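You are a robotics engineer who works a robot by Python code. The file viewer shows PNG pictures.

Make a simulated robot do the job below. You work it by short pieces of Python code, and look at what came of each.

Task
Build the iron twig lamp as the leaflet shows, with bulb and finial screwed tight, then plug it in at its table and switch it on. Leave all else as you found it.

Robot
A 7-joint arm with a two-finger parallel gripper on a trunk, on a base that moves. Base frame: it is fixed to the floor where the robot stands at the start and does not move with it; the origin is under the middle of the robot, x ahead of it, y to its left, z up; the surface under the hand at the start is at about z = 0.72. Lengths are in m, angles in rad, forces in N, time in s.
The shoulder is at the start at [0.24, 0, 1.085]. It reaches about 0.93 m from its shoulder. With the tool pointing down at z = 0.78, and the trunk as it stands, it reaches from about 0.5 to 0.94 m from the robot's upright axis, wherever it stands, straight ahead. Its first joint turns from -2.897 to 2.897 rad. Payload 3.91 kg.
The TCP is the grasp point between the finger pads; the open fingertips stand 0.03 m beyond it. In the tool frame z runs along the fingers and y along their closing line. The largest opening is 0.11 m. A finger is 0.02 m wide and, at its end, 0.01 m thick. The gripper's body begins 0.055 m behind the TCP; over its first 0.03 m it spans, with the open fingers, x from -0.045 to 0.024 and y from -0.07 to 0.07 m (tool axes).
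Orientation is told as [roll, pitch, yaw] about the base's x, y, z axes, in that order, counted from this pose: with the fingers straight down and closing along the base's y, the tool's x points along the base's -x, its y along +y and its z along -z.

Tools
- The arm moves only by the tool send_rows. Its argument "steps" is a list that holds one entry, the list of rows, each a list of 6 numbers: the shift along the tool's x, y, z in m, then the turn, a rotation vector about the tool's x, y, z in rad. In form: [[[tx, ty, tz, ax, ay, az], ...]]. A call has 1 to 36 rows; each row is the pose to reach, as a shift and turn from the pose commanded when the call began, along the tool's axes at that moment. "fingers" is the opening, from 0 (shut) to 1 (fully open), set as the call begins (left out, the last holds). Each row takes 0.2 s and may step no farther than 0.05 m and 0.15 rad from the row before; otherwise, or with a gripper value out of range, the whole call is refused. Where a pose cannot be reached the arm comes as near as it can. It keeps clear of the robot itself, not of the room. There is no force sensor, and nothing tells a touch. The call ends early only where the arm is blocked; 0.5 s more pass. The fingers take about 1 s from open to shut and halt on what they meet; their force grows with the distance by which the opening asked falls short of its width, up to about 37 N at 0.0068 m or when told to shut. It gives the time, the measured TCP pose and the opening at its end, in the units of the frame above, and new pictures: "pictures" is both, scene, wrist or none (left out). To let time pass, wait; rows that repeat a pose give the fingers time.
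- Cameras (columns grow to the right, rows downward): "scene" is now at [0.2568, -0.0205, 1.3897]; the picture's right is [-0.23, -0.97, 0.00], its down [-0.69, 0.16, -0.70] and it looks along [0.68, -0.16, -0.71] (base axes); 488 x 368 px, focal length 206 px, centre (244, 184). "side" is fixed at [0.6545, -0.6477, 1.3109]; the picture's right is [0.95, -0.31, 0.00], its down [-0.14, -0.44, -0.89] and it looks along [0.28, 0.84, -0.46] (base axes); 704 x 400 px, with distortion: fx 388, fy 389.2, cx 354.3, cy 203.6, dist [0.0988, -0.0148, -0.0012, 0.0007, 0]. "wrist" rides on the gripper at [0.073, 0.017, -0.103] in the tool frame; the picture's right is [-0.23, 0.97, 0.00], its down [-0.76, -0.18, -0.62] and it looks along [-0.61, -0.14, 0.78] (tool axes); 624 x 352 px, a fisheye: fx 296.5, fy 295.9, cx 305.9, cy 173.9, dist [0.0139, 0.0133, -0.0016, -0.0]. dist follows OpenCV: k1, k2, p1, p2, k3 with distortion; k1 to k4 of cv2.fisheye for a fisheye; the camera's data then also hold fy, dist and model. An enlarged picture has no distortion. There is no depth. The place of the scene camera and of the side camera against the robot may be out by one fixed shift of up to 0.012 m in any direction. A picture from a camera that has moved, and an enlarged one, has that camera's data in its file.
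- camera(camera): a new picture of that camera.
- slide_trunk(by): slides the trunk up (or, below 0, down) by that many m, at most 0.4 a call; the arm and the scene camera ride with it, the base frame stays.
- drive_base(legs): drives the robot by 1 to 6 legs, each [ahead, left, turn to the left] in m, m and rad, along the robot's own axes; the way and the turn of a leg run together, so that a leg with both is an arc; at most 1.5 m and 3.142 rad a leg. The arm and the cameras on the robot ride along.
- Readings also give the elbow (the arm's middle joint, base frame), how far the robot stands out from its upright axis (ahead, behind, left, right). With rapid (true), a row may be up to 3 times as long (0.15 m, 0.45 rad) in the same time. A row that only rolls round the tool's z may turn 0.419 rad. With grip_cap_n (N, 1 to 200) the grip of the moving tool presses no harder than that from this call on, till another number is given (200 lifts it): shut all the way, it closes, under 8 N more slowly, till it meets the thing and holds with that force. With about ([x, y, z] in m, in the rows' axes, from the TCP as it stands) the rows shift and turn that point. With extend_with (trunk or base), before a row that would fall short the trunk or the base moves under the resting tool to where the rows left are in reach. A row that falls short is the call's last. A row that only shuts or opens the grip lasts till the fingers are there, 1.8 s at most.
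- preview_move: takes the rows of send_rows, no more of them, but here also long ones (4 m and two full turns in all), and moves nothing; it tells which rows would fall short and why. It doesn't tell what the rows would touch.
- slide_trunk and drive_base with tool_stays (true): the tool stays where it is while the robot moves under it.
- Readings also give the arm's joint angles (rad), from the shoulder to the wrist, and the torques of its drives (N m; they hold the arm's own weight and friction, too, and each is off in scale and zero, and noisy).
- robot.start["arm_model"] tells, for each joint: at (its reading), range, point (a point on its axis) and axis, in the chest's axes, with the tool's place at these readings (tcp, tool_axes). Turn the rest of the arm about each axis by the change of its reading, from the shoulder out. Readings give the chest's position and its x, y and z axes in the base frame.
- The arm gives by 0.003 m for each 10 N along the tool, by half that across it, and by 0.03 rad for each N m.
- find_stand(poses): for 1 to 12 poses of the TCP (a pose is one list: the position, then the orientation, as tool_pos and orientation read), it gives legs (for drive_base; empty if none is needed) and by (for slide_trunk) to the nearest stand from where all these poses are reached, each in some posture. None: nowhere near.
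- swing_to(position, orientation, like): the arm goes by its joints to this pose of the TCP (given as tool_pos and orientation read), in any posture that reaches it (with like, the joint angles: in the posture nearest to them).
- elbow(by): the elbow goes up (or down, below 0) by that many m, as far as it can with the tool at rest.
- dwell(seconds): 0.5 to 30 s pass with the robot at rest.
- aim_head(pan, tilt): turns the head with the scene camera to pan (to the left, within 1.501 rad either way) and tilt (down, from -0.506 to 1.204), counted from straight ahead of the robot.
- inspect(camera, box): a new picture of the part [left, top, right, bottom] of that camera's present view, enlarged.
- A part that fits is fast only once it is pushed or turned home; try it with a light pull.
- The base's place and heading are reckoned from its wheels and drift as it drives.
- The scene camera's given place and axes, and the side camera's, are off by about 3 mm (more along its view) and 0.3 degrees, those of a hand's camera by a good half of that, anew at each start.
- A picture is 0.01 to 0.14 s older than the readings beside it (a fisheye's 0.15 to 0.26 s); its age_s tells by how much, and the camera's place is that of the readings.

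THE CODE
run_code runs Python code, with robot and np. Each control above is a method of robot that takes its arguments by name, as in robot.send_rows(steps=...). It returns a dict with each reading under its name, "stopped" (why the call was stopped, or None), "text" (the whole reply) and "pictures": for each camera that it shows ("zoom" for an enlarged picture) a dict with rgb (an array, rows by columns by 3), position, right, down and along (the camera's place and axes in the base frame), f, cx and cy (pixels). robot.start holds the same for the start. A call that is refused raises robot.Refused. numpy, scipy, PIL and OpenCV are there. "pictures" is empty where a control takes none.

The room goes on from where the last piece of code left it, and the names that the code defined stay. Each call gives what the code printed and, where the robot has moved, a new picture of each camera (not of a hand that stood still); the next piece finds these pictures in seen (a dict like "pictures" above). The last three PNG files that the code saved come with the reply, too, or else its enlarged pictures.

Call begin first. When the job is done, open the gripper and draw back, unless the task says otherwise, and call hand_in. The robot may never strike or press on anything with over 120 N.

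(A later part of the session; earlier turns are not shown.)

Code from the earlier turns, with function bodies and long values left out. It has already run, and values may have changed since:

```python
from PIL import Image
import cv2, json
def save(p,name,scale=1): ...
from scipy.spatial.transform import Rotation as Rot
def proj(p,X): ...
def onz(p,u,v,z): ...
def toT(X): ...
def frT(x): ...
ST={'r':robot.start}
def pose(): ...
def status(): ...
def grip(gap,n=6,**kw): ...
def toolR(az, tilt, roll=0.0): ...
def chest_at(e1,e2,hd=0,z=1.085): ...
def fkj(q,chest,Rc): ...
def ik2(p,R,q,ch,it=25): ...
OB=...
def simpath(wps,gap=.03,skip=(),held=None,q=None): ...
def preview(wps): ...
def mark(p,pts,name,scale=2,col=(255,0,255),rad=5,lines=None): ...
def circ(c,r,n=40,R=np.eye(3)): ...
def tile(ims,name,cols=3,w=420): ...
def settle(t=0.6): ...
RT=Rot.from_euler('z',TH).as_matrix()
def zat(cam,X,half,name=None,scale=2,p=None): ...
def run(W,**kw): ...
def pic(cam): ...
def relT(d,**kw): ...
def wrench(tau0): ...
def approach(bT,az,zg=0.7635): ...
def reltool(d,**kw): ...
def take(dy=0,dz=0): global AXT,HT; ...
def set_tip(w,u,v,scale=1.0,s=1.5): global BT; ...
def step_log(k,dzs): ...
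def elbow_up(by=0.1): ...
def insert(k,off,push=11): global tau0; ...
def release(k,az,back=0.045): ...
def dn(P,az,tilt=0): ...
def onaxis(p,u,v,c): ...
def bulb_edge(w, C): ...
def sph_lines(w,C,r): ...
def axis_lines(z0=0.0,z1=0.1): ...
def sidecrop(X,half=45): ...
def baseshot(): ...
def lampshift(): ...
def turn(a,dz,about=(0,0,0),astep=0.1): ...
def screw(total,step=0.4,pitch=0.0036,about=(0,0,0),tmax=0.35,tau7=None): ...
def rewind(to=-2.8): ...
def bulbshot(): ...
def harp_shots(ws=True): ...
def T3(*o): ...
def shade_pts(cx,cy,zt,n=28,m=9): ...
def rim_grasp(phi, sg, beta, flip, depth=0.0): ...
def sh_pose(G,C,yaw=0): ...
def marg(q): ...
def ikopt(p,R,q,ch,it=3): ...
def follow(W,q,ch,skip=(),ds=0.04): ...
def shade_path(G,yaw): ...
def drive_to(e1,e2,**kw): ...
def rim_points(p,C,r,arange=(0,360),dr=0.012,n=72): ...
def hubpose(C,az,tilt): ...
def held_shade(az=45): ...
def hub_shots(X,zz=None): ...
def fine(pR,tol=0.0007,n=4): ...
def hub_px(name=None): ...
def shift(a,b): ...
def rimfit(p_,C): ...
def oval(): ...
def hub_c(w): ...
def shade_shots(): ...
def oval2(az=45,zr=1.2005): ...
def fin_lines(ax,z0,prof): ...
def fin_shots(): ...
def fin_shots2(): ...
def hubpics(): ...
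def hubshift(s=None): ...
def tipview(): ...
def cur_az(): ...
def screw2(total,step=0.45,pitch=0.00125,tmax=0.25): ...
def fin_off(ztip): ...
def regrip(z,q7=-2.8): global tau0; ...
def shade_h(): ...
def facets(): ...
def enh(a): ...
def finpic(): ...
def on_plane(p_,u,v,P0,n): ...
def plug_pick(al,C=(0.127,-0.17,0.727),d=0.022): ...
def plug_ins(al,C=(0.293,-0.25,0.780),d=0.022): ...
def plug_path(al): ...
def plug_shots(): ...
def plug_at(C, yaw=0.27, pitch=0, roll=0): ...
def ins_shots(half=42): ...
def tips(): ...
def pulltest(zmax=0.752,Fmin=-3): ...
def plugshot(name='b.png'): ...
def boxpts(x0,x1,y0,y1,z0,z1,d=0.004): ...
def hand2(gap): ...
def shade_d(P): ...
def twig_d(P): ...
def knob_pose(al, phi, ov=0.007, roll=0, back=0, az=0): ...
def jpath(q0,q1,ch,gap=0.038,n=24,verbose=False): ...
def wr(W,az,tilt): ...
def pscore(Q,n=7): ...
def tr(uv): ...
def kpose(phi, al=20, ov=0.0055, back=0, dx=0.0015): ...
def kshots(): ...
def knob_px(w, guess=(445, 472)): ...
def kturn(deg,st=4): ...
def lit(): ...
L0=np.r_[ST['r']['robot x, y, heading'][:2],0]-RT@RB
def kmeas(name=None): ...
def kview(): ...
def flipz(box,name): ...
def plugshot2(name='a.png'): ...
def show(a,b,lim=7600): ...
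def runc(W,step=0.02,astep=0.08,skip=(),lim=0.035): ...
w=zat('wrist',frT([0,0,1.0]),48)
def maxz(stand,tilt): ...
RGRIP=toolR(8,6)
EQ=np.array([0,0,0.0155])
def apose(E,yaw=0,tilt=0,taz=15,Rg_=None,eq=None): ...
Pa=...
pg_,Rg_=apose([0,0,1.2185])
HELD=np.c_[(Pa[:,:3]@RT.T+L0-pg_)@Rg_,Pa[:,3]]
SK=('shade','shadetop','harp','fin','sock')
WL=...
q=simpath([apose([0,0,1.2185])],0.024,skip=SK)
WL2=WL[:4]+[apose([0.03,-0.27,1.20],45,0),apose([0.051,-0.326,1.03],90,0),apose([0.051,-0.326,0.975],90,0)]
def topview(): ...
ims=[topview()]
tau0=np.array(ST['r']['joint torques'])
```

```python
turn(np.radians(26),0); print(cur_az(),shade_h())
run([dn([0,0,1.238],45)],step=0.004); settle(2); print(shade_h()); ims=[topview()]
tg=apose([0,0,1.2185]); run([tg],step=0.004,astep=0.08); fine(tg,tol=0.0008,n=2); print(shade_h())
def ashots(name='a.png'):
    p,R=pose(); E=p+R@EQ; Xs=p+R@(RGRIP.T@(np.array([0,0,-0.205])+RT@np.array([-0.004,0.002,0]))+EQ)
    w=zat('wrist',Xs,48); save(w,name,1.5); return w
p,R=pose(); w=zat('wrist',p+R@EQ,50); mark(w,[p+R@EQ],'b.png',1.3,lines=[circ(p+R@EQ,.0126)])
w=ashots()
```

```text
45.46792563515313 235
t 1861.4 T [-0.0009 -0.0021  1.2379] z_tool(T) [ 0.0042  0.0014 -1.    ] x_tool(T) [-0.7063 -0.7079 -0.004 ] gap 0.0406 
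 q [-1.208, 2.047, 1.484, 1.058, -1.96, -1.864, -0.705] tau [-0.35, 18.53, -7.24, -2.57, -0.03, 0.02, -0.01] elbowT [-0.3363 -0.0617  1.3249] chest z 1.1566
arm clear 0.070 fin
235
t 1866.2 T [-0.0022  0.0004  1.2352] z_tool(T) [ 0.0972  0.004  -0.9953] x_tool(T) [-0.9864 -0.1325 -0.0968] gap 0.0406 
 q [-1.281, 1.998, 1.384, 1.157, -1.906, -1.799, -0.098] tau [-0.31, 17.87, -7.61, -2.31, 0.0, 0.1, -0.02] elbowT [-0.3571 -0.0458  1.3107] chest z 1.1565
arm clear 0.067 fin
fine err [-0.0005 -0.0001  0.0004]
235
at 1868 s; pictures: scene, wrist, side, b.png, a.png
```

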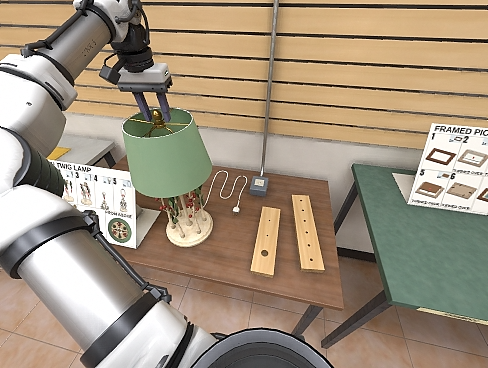

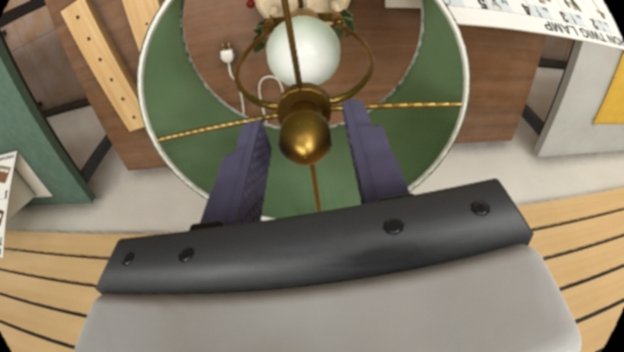

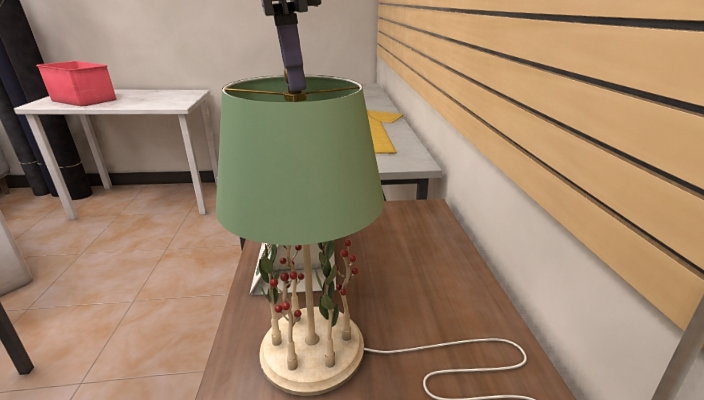

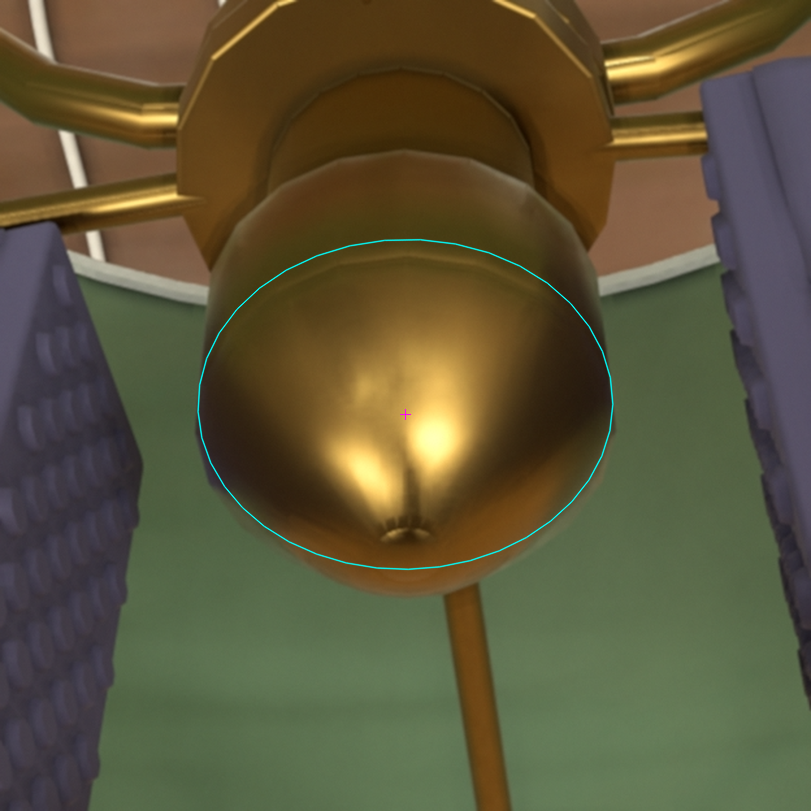

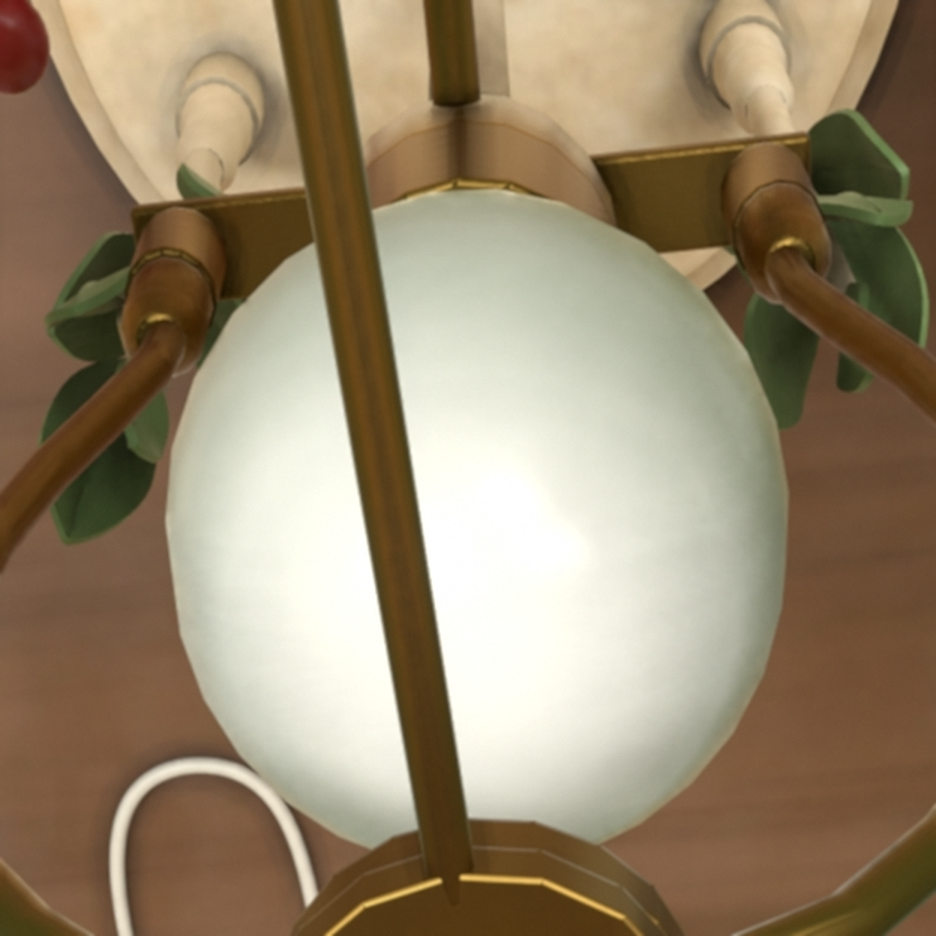

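```python
tau0=np.array(ST['r']['joint torques'])
grip(0.030,4,grip_cap_n=200); grip(0,7); settle(); print(ST['r']['finger_gap'],wrench(tau0),shade_h())
def Ecur(): p,R=pose(); return toT(p+R@EQ)
REFS=[(Ecur(),pose()[1],ashots('b.png'))]
for k in range(7):
    relT([0,0,0.004],step=0.002); F=wrench(tau0); print(Ecur(),F,shade_h(),lampshift()); REFS.append((Ecur(),pose()[1],ashots()))
    if F[2]<-12: break
tile([x[2]['rgb'][30:300] for x in REFS[:8]],'c.png',2,624) if False else Image.fromarray(np.vstack([np.hstack([REFS[i][2]['rgb'][20:290] for i in (j,min(j+1,len(REFS)-1))]) for j in range(0,len(REFS),2)])).save('c.png')
```

```text
0.0233 [-0.1795  0.9929  0.5871] 237
[0.0008 0.0002 1.2196] [ 1.902   0.3264 -1.9454] 235 [(0, 0), (0, 0), (0, 0)]
[ 0.0004 -0.0004  1.2253] [ 1.1079  1.0668 -1.6309] 232 [(0, 0), (0, 0), (0, 0)]
[ 0.0007 -0.0002  1.2294] [ 0.4204 -0.0744 -1.784 ] 229 [(0, 0), (0, 0), (0, 0)]
[ 0.0005 -0.0004  1.2344] [ 0.2604 -0.3014 -1.5803] 227 [(0, 0), (0, 0), (0, 0)]
[ 0.0004 -0.0005  1.2374] [ 1.9242  0.3152 -1.902 ] 224 [(0, 0), (0, 0), (0, 0)]
[-0.0008 -0.0003  1.2409] [ 1.3285  0.285  -1.1037] 221 [(0, 0), (0, 0), (0, 0)]
[ 0.0012 -0.0001  1.2447] [ 1.4792  0.7655 -0.8506] 218 [(0, 0), (0, 0), (0, 0)]
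at 1882 s; pictures: scene, wrist, side, b.png, a.png, c.png
```

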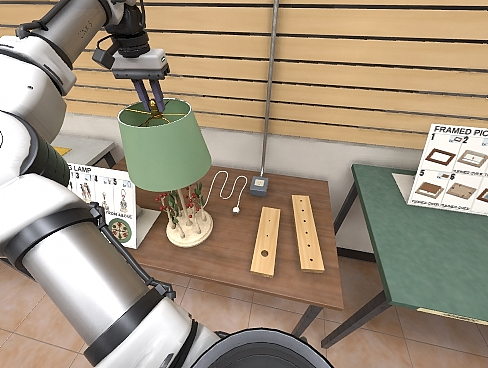

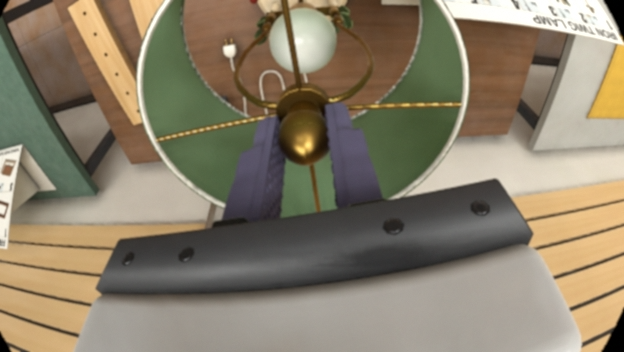

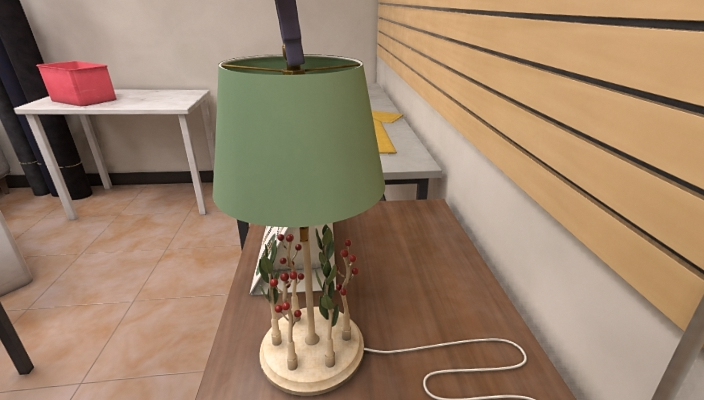

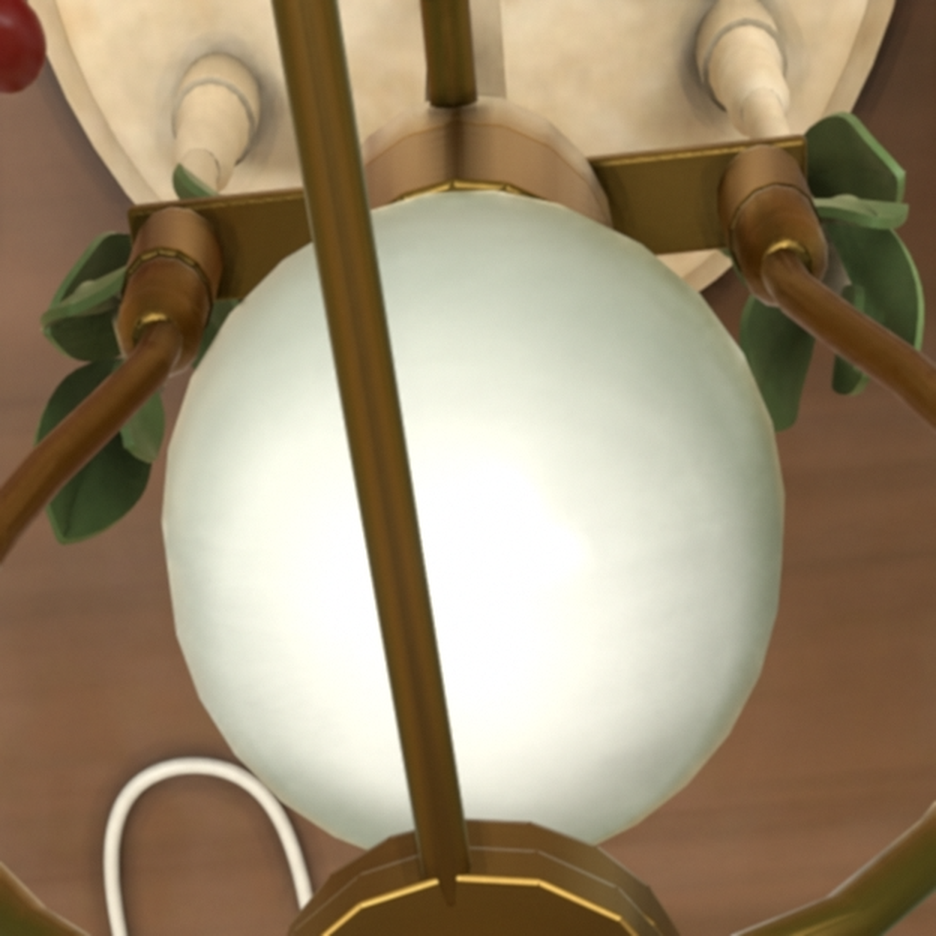

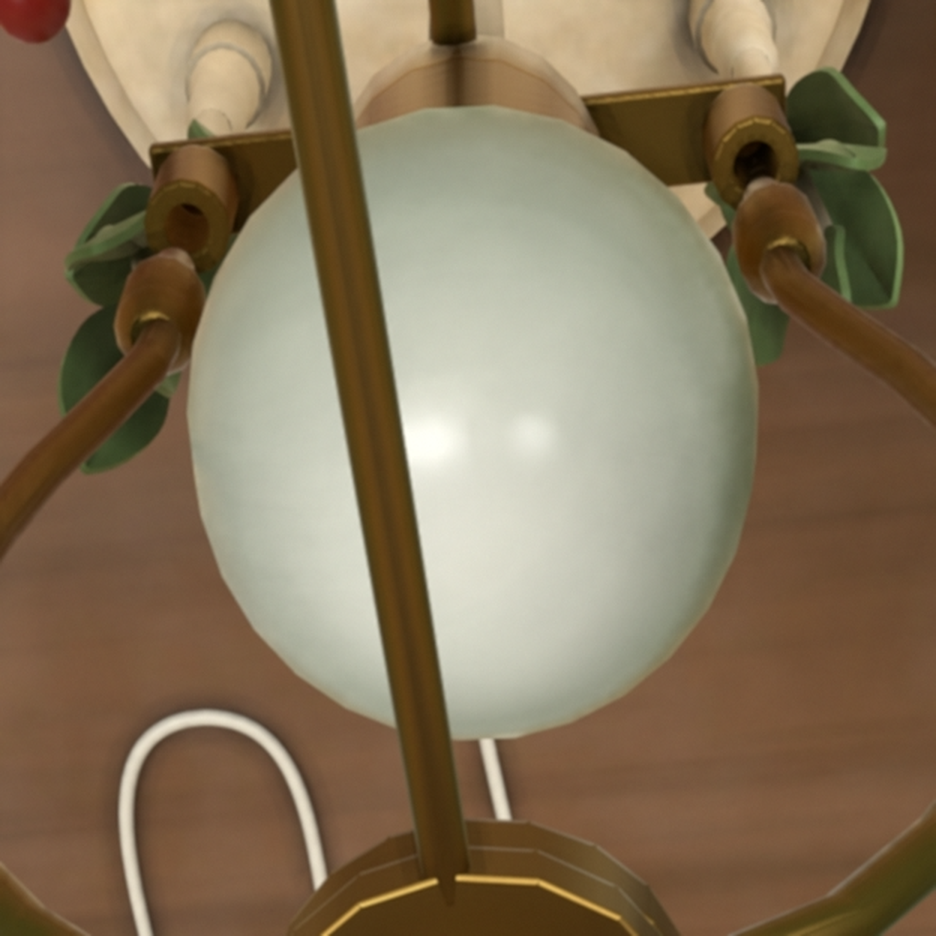

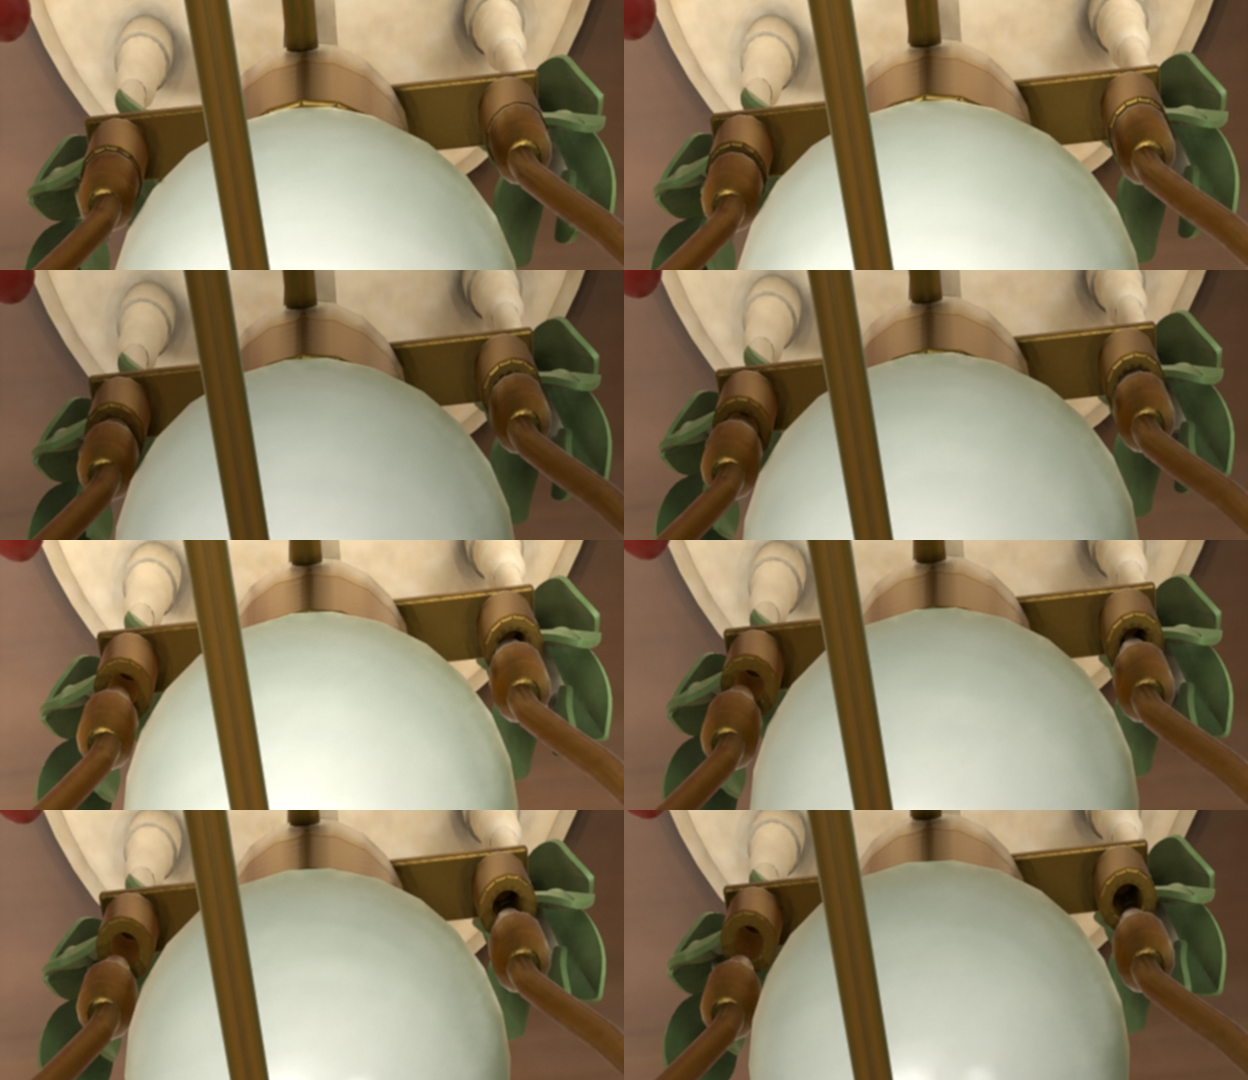

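```python
import inspect as _i
status()
print(Ecur())
```

```text
t 1882.0 T [-0.0003 -0.0001  1.2601] z_tool(T) [ 0.0983  0.0033 -0.9952] x_tool(T) [-0.9861 -0.1345 -0.0978] gap 0.0233 
 q [-1.251, 2.035, 1.382, 1.087, -1.922, -1.838, -0.073] tau [-0.1, 18.76, -8.3, -2.42, 0.04, 0.18, -0.05] elbowT [-0.3516 -0.0555  1.3273] chest z 1.159
[ 0.0012 -0.0001  1.2447]
at 1882 s; pictures: none, as the robot has not moved
```

```python
ok=runc(WL[:2],step=0.01,astep=0.03,skip=SK)
print(Ecur())
a=pic('side'); save(a,'s.png',1.5)
z=zat('side',frT([0,0,1.09]),130,'z.png',1.5)
```

```text
t 1884.6 T [ 0.0284 -0.0013  1.2871] z_tool(T) [ 0.1529  0.0287 -0.9878] x_tool(T) [-0.9781 -0.1384 -0.1554] gap 0.0233 
 q [-1.147, 2.058, 1.381, 0.939, -1.869, -1.838, -0.035] tau [-0.41, 20.14, -7.51, -2.25, -0.01, 0.33, -0.01] elbowT [-0.322  -0.0691  1.3349] chest z 1.159
(np.float64(0.2165426049983504), 'bulb')
[ 0.0307 -0.0008  1.2718]
at 1885 s; pictures: scene, wrist, side, s.png, z.png
```

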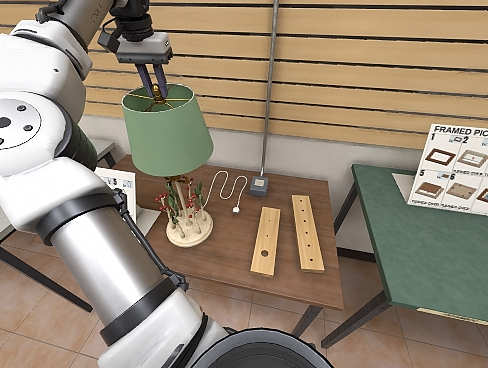

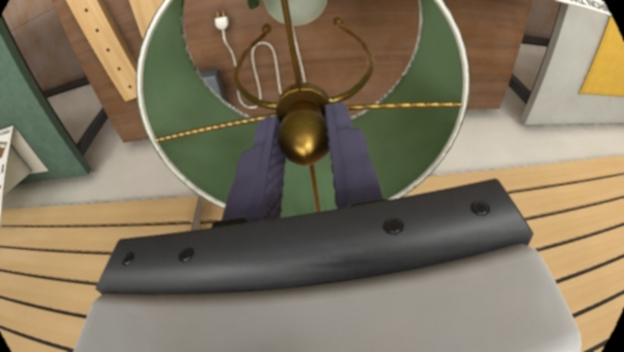

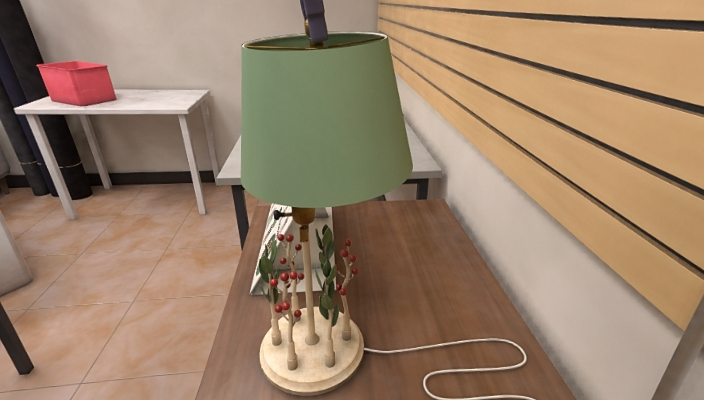

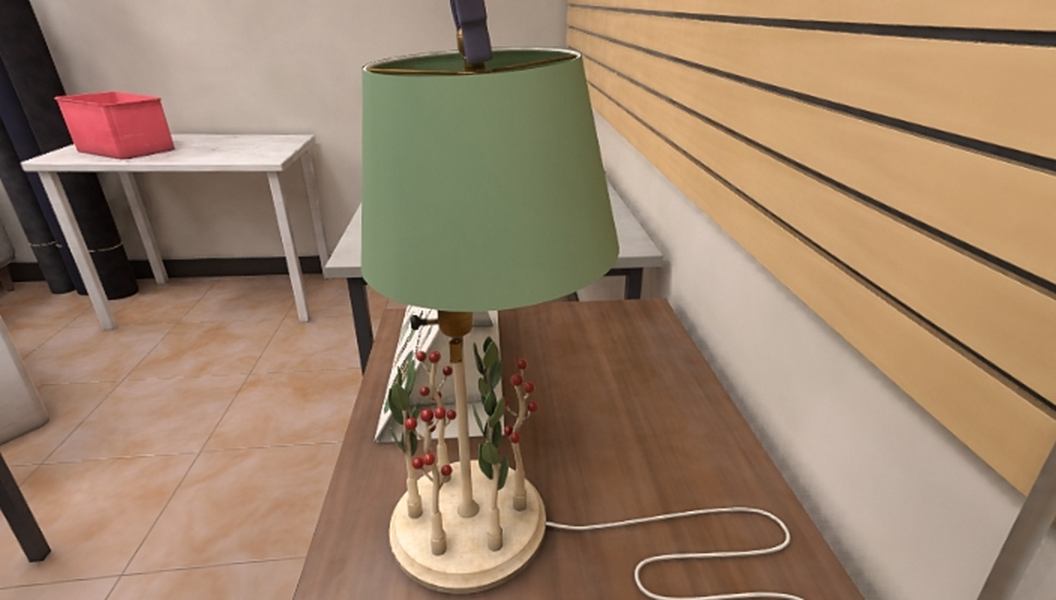

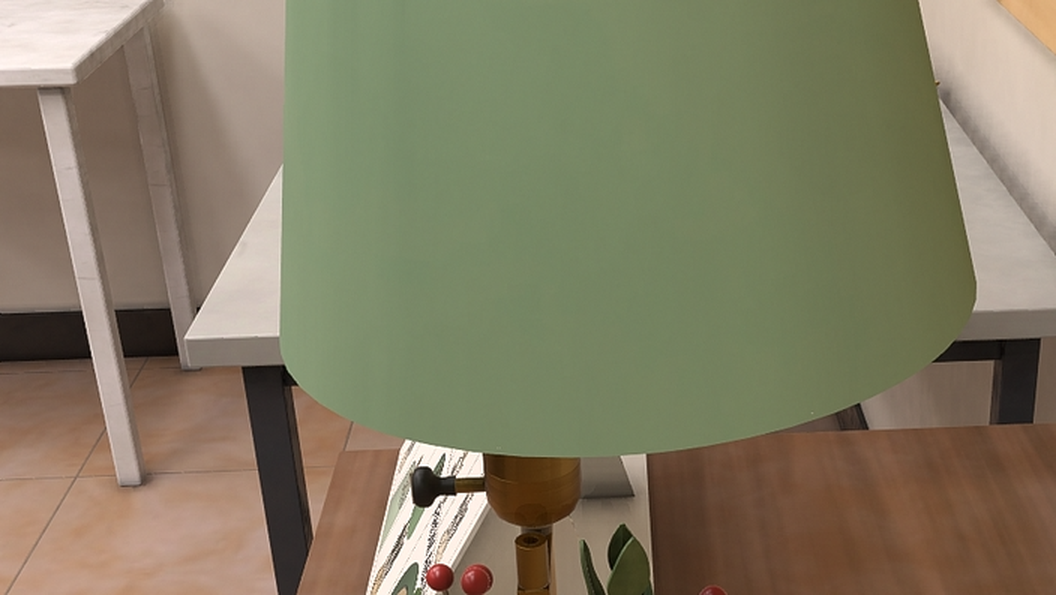

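```python
ok=runc(WL[2:3],step=0.01,astep=0.03,skip=SK)
print(Ecur())
z=zat('side',frT([0,0,1.13]),150,'z.png',1.5)
```

```text
t 1887.6 T [ 0.0249 -0.0015  1.3835] z_tool(T) [ 0.2591  0.0858 -0.962 ] x_tool(T) [-0.9544 -0.1302 -0.2687] gap 0.0233 
 q [-1.035, 2.171, 1.309, 0.679, -1.772, -1.906, 0.084] tau [-0.46, 19.71, -5.59, -1.23, 0.01, 0.55, 0.04] elbowT [-0.3035 -0.115   1.3671] chest z 1.158
(np.float64(0.3100787956130653), 'bulb')
[ 0.0289 -0.0001  1.3686]
at 1888 s; pictures: scene, wrist, side, z.png
```

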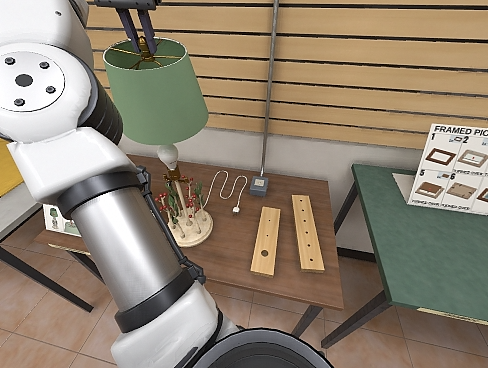

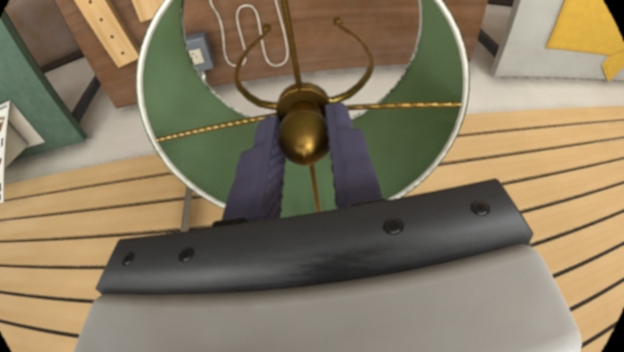

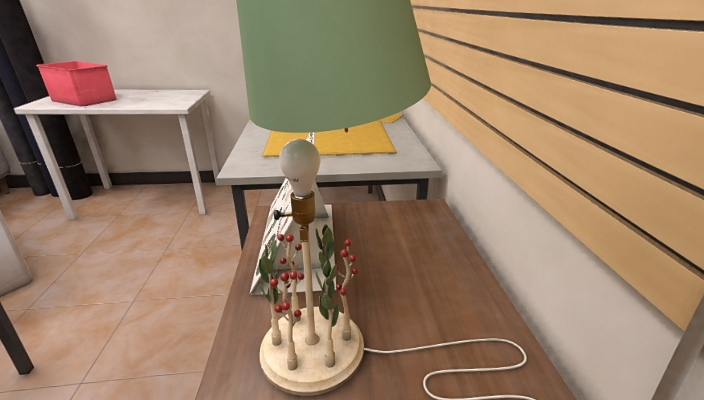

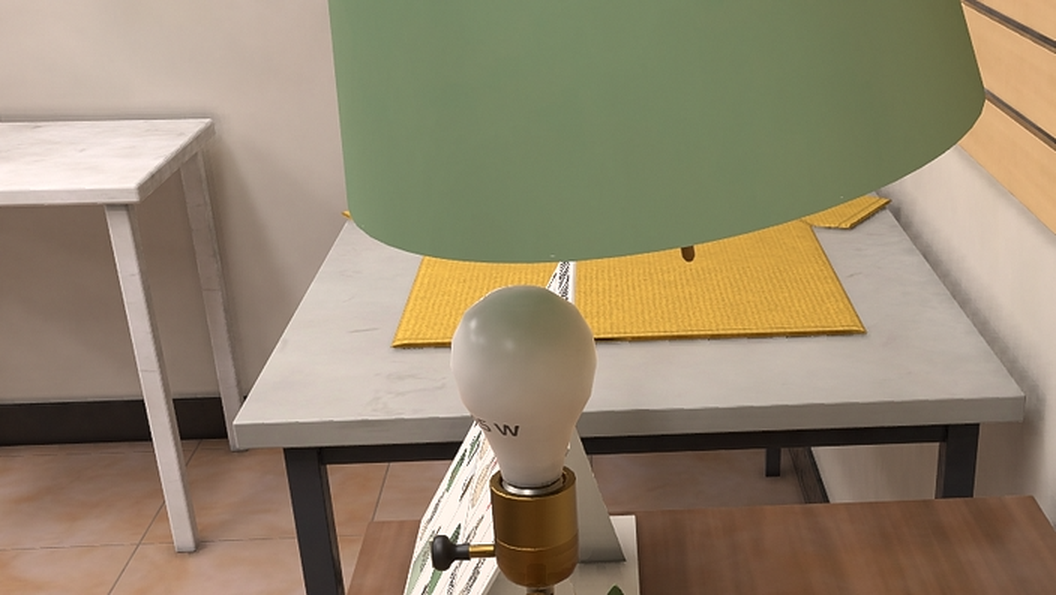

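```python
ok=runc(WL[3:5],step=0.012,astep=0.04,skip=SK)
print(Ecur())
z=zat('side',frT([0,0,1.075]),40,'z.png',1.5)
```

```text
t 1896.6 T [ 0.0311 -0.2682  1.215 ] z_tool(T) [ 0.0902 -0.0611 -0.9941] x_tool(T) [-0.7965  0.5948 -0.1088] gap 0.0233 
 q [-0.986, 1.862, 1.175, 1.539, -1.866, -1.848, -0.017] tau [-0.43, 16.98, -9.45, -2.19, 0.02, 0.23, -0.03] elbowT [-0.2668 -0.08    1.272 ] chest z 1.1567
(np.float64(0.1918930127730502), 'sidecam')
[ 0.0325 -0.2691  1.1996]
at 1897 s; pictures: scene, wrist, side, z.png
```

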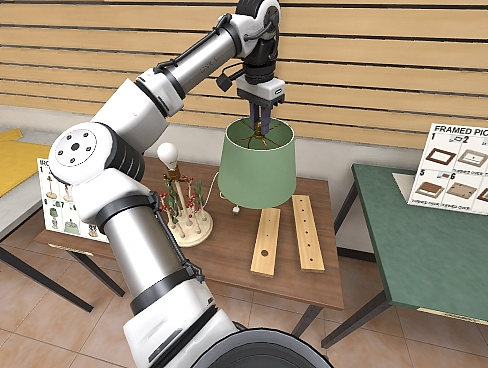

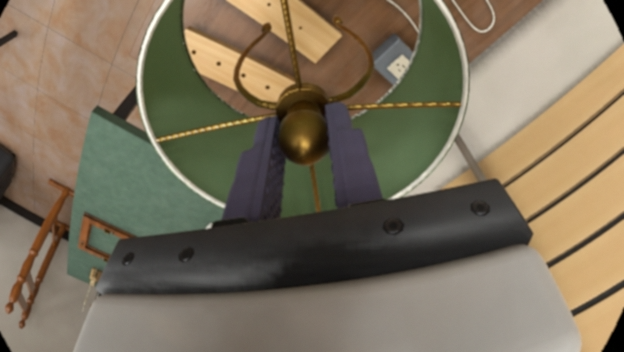

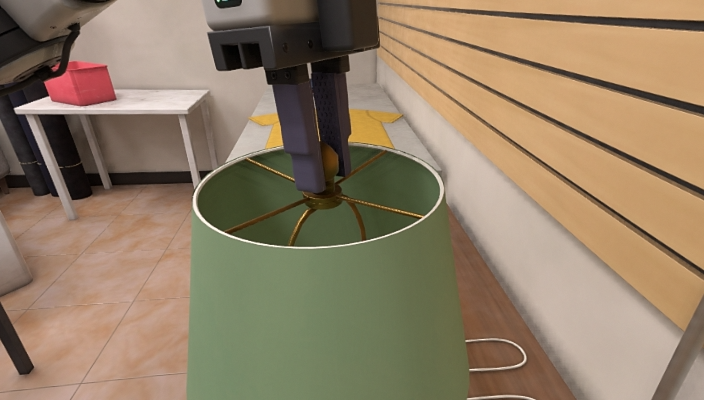

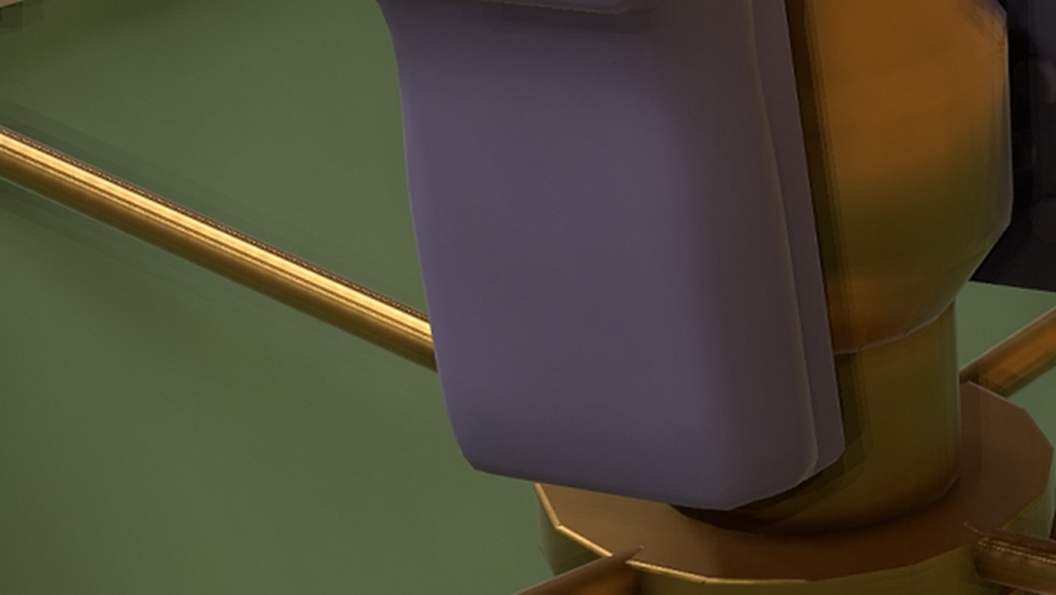

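```python
ok=runc(WL[5:6],step=0.012,astep=0.04,skip=SK)
print(Ecur())
w=ashots()
```

```text
t 1901.6 T [ 0.0504 -0.3243  1.0457] z_tool(T) [ 0.0144 -0.1038 -0.9945] x_tool(T) [-0.1362  0.9851 -0.1048] gap 0.0233 
 q [-0.906, 1.644, 1.391, 1.658, -1.726, -1.66, 0.665] tau [-0.49, 18.0, -10.56, -0.98, -0.12, 0.14, 0.01] elbowT [-0.2342 -0.0832  1.1879] chest z 1.1533
(np.float64(0.13668695164072914), 'sidecam')
[ 0.0506 -0.3259  1.0303]
at 1902 s; pictures: scene, wrist, side, a.png
```

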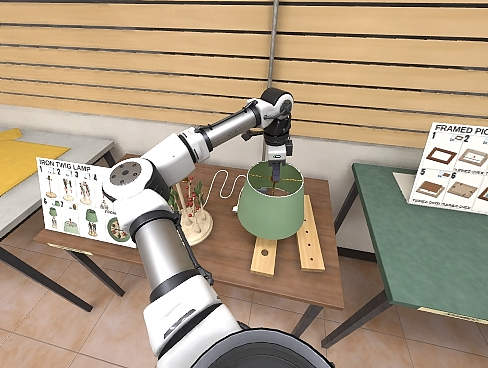

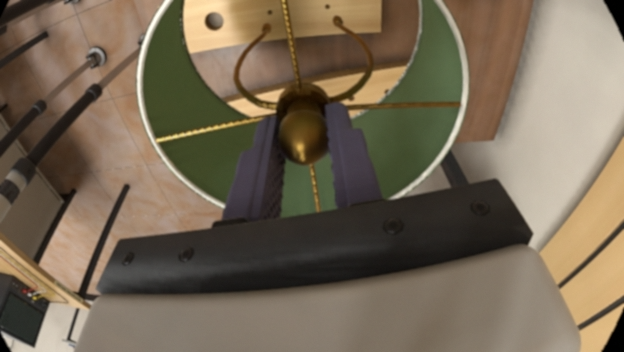

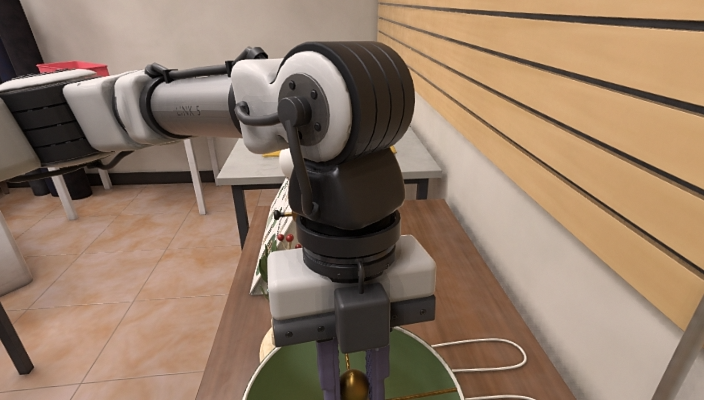

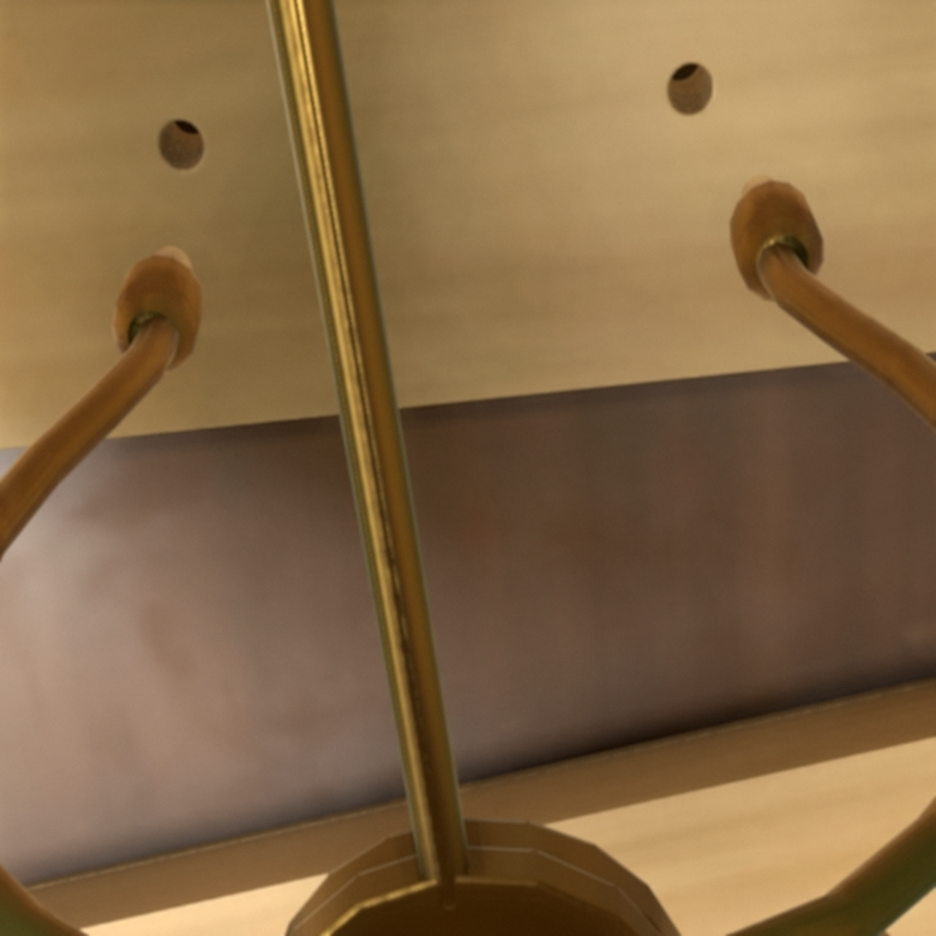

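```python
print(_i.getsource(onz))
def pz(w,uv,z,sc=1.5): return toT(onz(w,np.array(uv)/sc,z))
E=Ecur()
print('holes',pz(w,(181,144),0.742),pz(w,(690,88),0.742))
zt=E[2]-0.2285
print('tips',pz(w,(174,262),zt),pz(w,(760,192),zt))
print('collars',pz(w,(157,312),zt+0.018),pz(w,(778,238),zt+0.018))
ok=runc([apose([.051,-.326,.981],-90,0)],step=0.008,astep=0.04,skip=SK)
print(Ecur())
w=ashots()
```

```text
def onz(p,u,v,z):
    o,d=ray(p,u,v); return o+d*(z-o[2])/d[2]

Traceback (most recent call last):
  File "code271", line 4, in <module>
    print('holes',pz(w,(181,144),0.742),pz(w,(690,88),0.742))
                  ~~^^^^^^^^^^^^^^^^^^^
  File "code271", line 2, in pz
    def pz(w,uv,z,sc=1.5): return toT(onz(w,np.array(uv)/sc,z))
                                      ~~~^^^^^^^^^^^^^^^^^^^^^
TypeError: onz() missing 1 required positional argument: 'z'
at 1902 s; pictures: none, as the robot has not moved
```

```python
def pz(w,uv,z,sc=1.5): return toT(onz(w,uv[0]/sc,uv[1]/sc,z))
E=Ecur()
print('holes',pz(w,(181,144),0.742),pz(w,(690,88),0.742))
zt=E[2]-0.2285
print('tips',pz(w,(174,262),zt),pz(w,(760,192),zt))
print('collars',pz(w,(157,312),zt+0.018),pz(w,(778,238),zt+0.018))
ok=runc([apose([.051,-.326,.981],-90,0)],step=0.008,astep=0.04,skip=SK)
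print(Ecur())
w=ashots()
```

```text
holes [ 0.0103 -0.3263  0.742 ] [ 0.0863 -0.3265  0.742 ]
tips [ 0.0137 -0.3264  0.8018] [ 0.0904 -0.3258  0.8018]
collars [ 0.0128 -0.3271  0.8198] [ 0.0908 -0.3265  0.8198]
t 1904.1 T [ 0.0493 -0.3253  0.9953] z_tool(T) [ 0.0146 -0.1038 -0.9945] x_tool(T) [-0.1381  0.9849 -0.1048] gap 0.0233 
 q [-0.916, 1.555, 1.471, 1.691, -1.632, -1.59, 0.663] tau [-0.24, 17.62, -10.46, -0.2, -0.19, 0.2, 0.02] elbowT [-0.2383 -0.0826  1.1639] chest z 1.165
(np.float64(0.13933971183580646), 'bulb')
[ 0.0495 -0.3269  0.9799]
at 1904 s; pictures: scene, wrist, side, a.png
```

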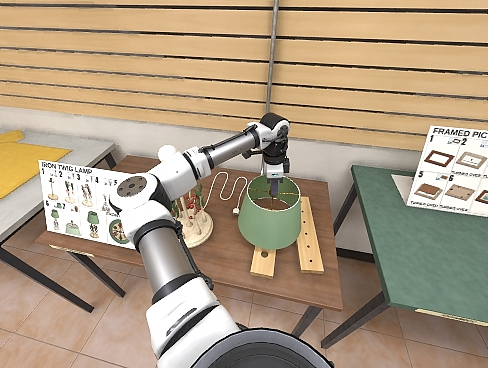

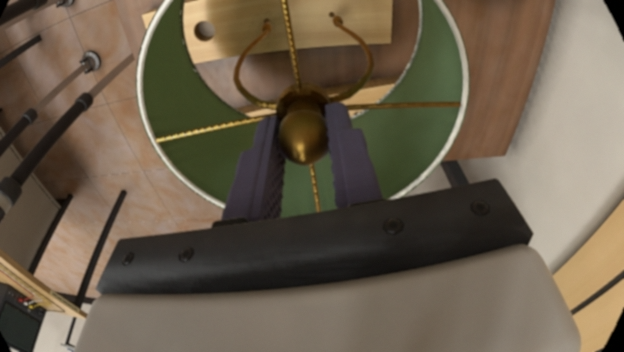

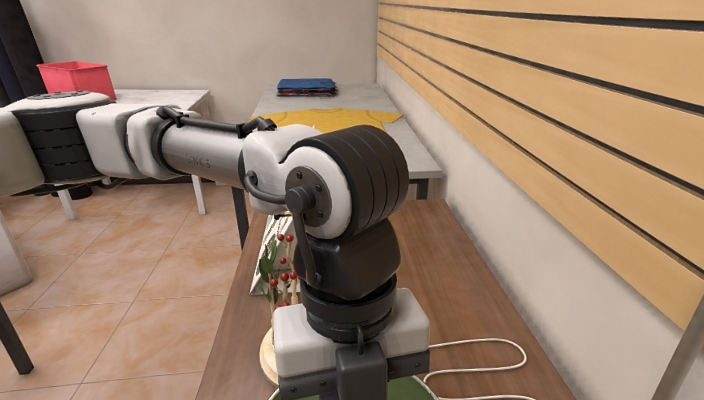

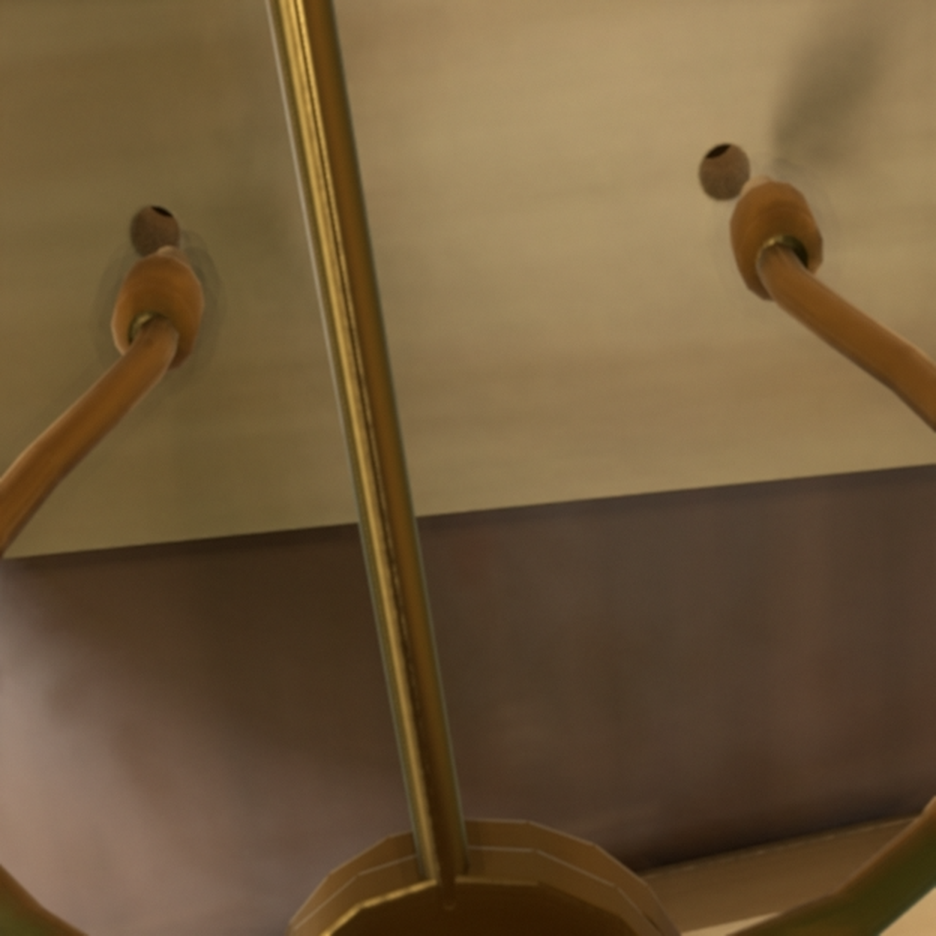

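```python
E=Ecur(); zt=E[2]-0.2285
h=[pz(w,(155,231),0.742),pz(w,(724,171),0.742)]
t=[pz(w,(174,262),zt),pz(w,(760,192),zt)]
print('holes',h,'tips',t)
d=(h[0]+h[1]-t[0]-t[1])/2; print(d)
relT([d[0],d[1],-0.006]); settle()
print(Ecur()); w=ashots()
```

```text
holes [array([ 0.0097, -0.326 ,  0.742 ]), array([ 0.0856, -0.3263,  0.742 ])] tips [array([ 0.0126, -0.3275,  0.7514]), array([ 0.0893, -0.3268,  0.7514])]
[-0.0034  0.001  -0.0094]
[ 0.0465 -0.325   0.9735]
at 1906 s; pictures: scene, wrist, side, a.png
```

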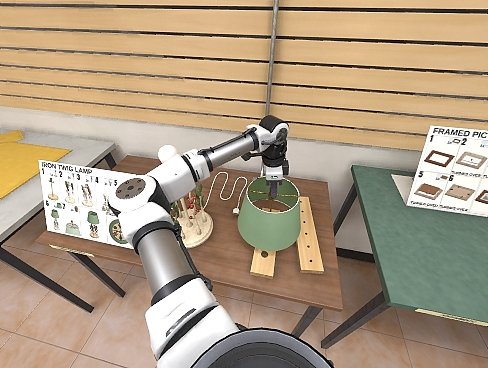

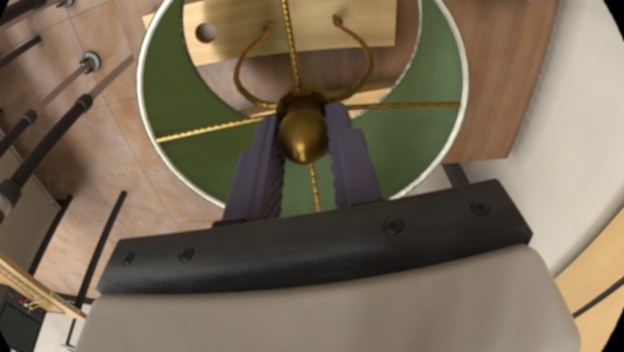

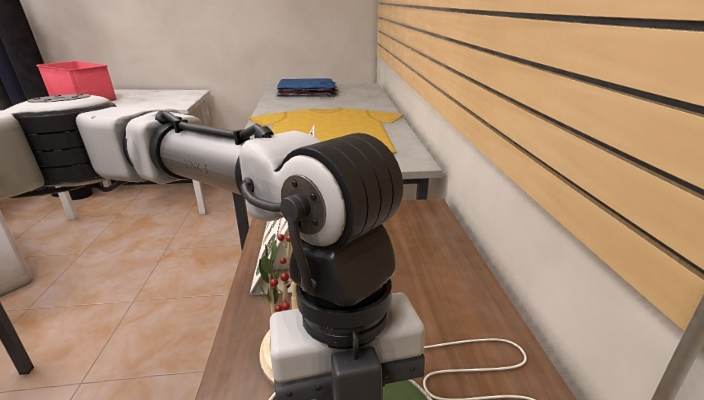

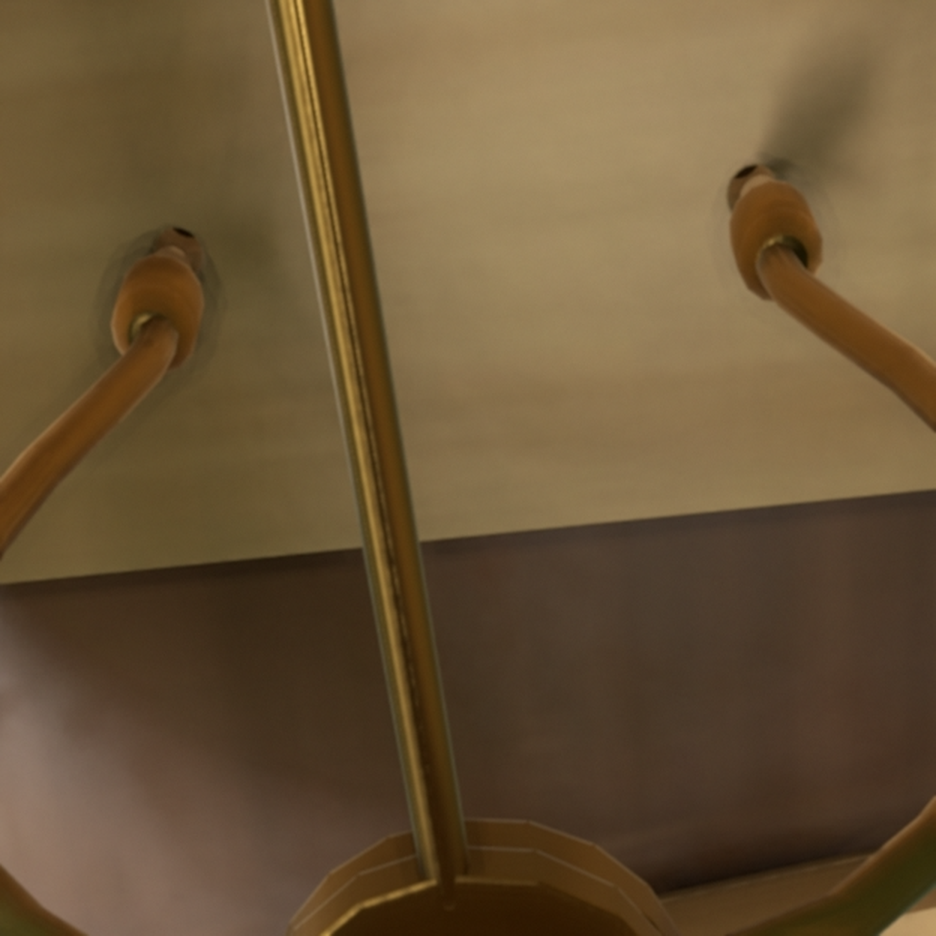

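```python
tau0=np.array(ST['r']['joint torques'])
def descend(n,dz=0.002,Fmax=4.0):
    for i in range(n):
        relT([0,0,-dz]); F=wrench(tau0); print(Ecur(),np.round(F,1))
        if F[2]>Fmax: break
descend(5)
w=ashots()
```

```text
[ 0.0466 -0.3262  0.9732] [ 0.7  0.2 -0.8]
[ 0.0453 -0.3273  0.9709] [ 0.3  1.1 -0.3]
[ 0.046  -0.3262  0.9693] [ 2.1  0.5 -1.4]
[ 0.0463 -0.3266  0.9656] [ 0.9  0.6 -1. ]
[ 0.0461 -0.3263  0.9641] [ 2.6 -0.  -2. ]
at 1911 s; pictures: scene, wrist, side, a.png
```

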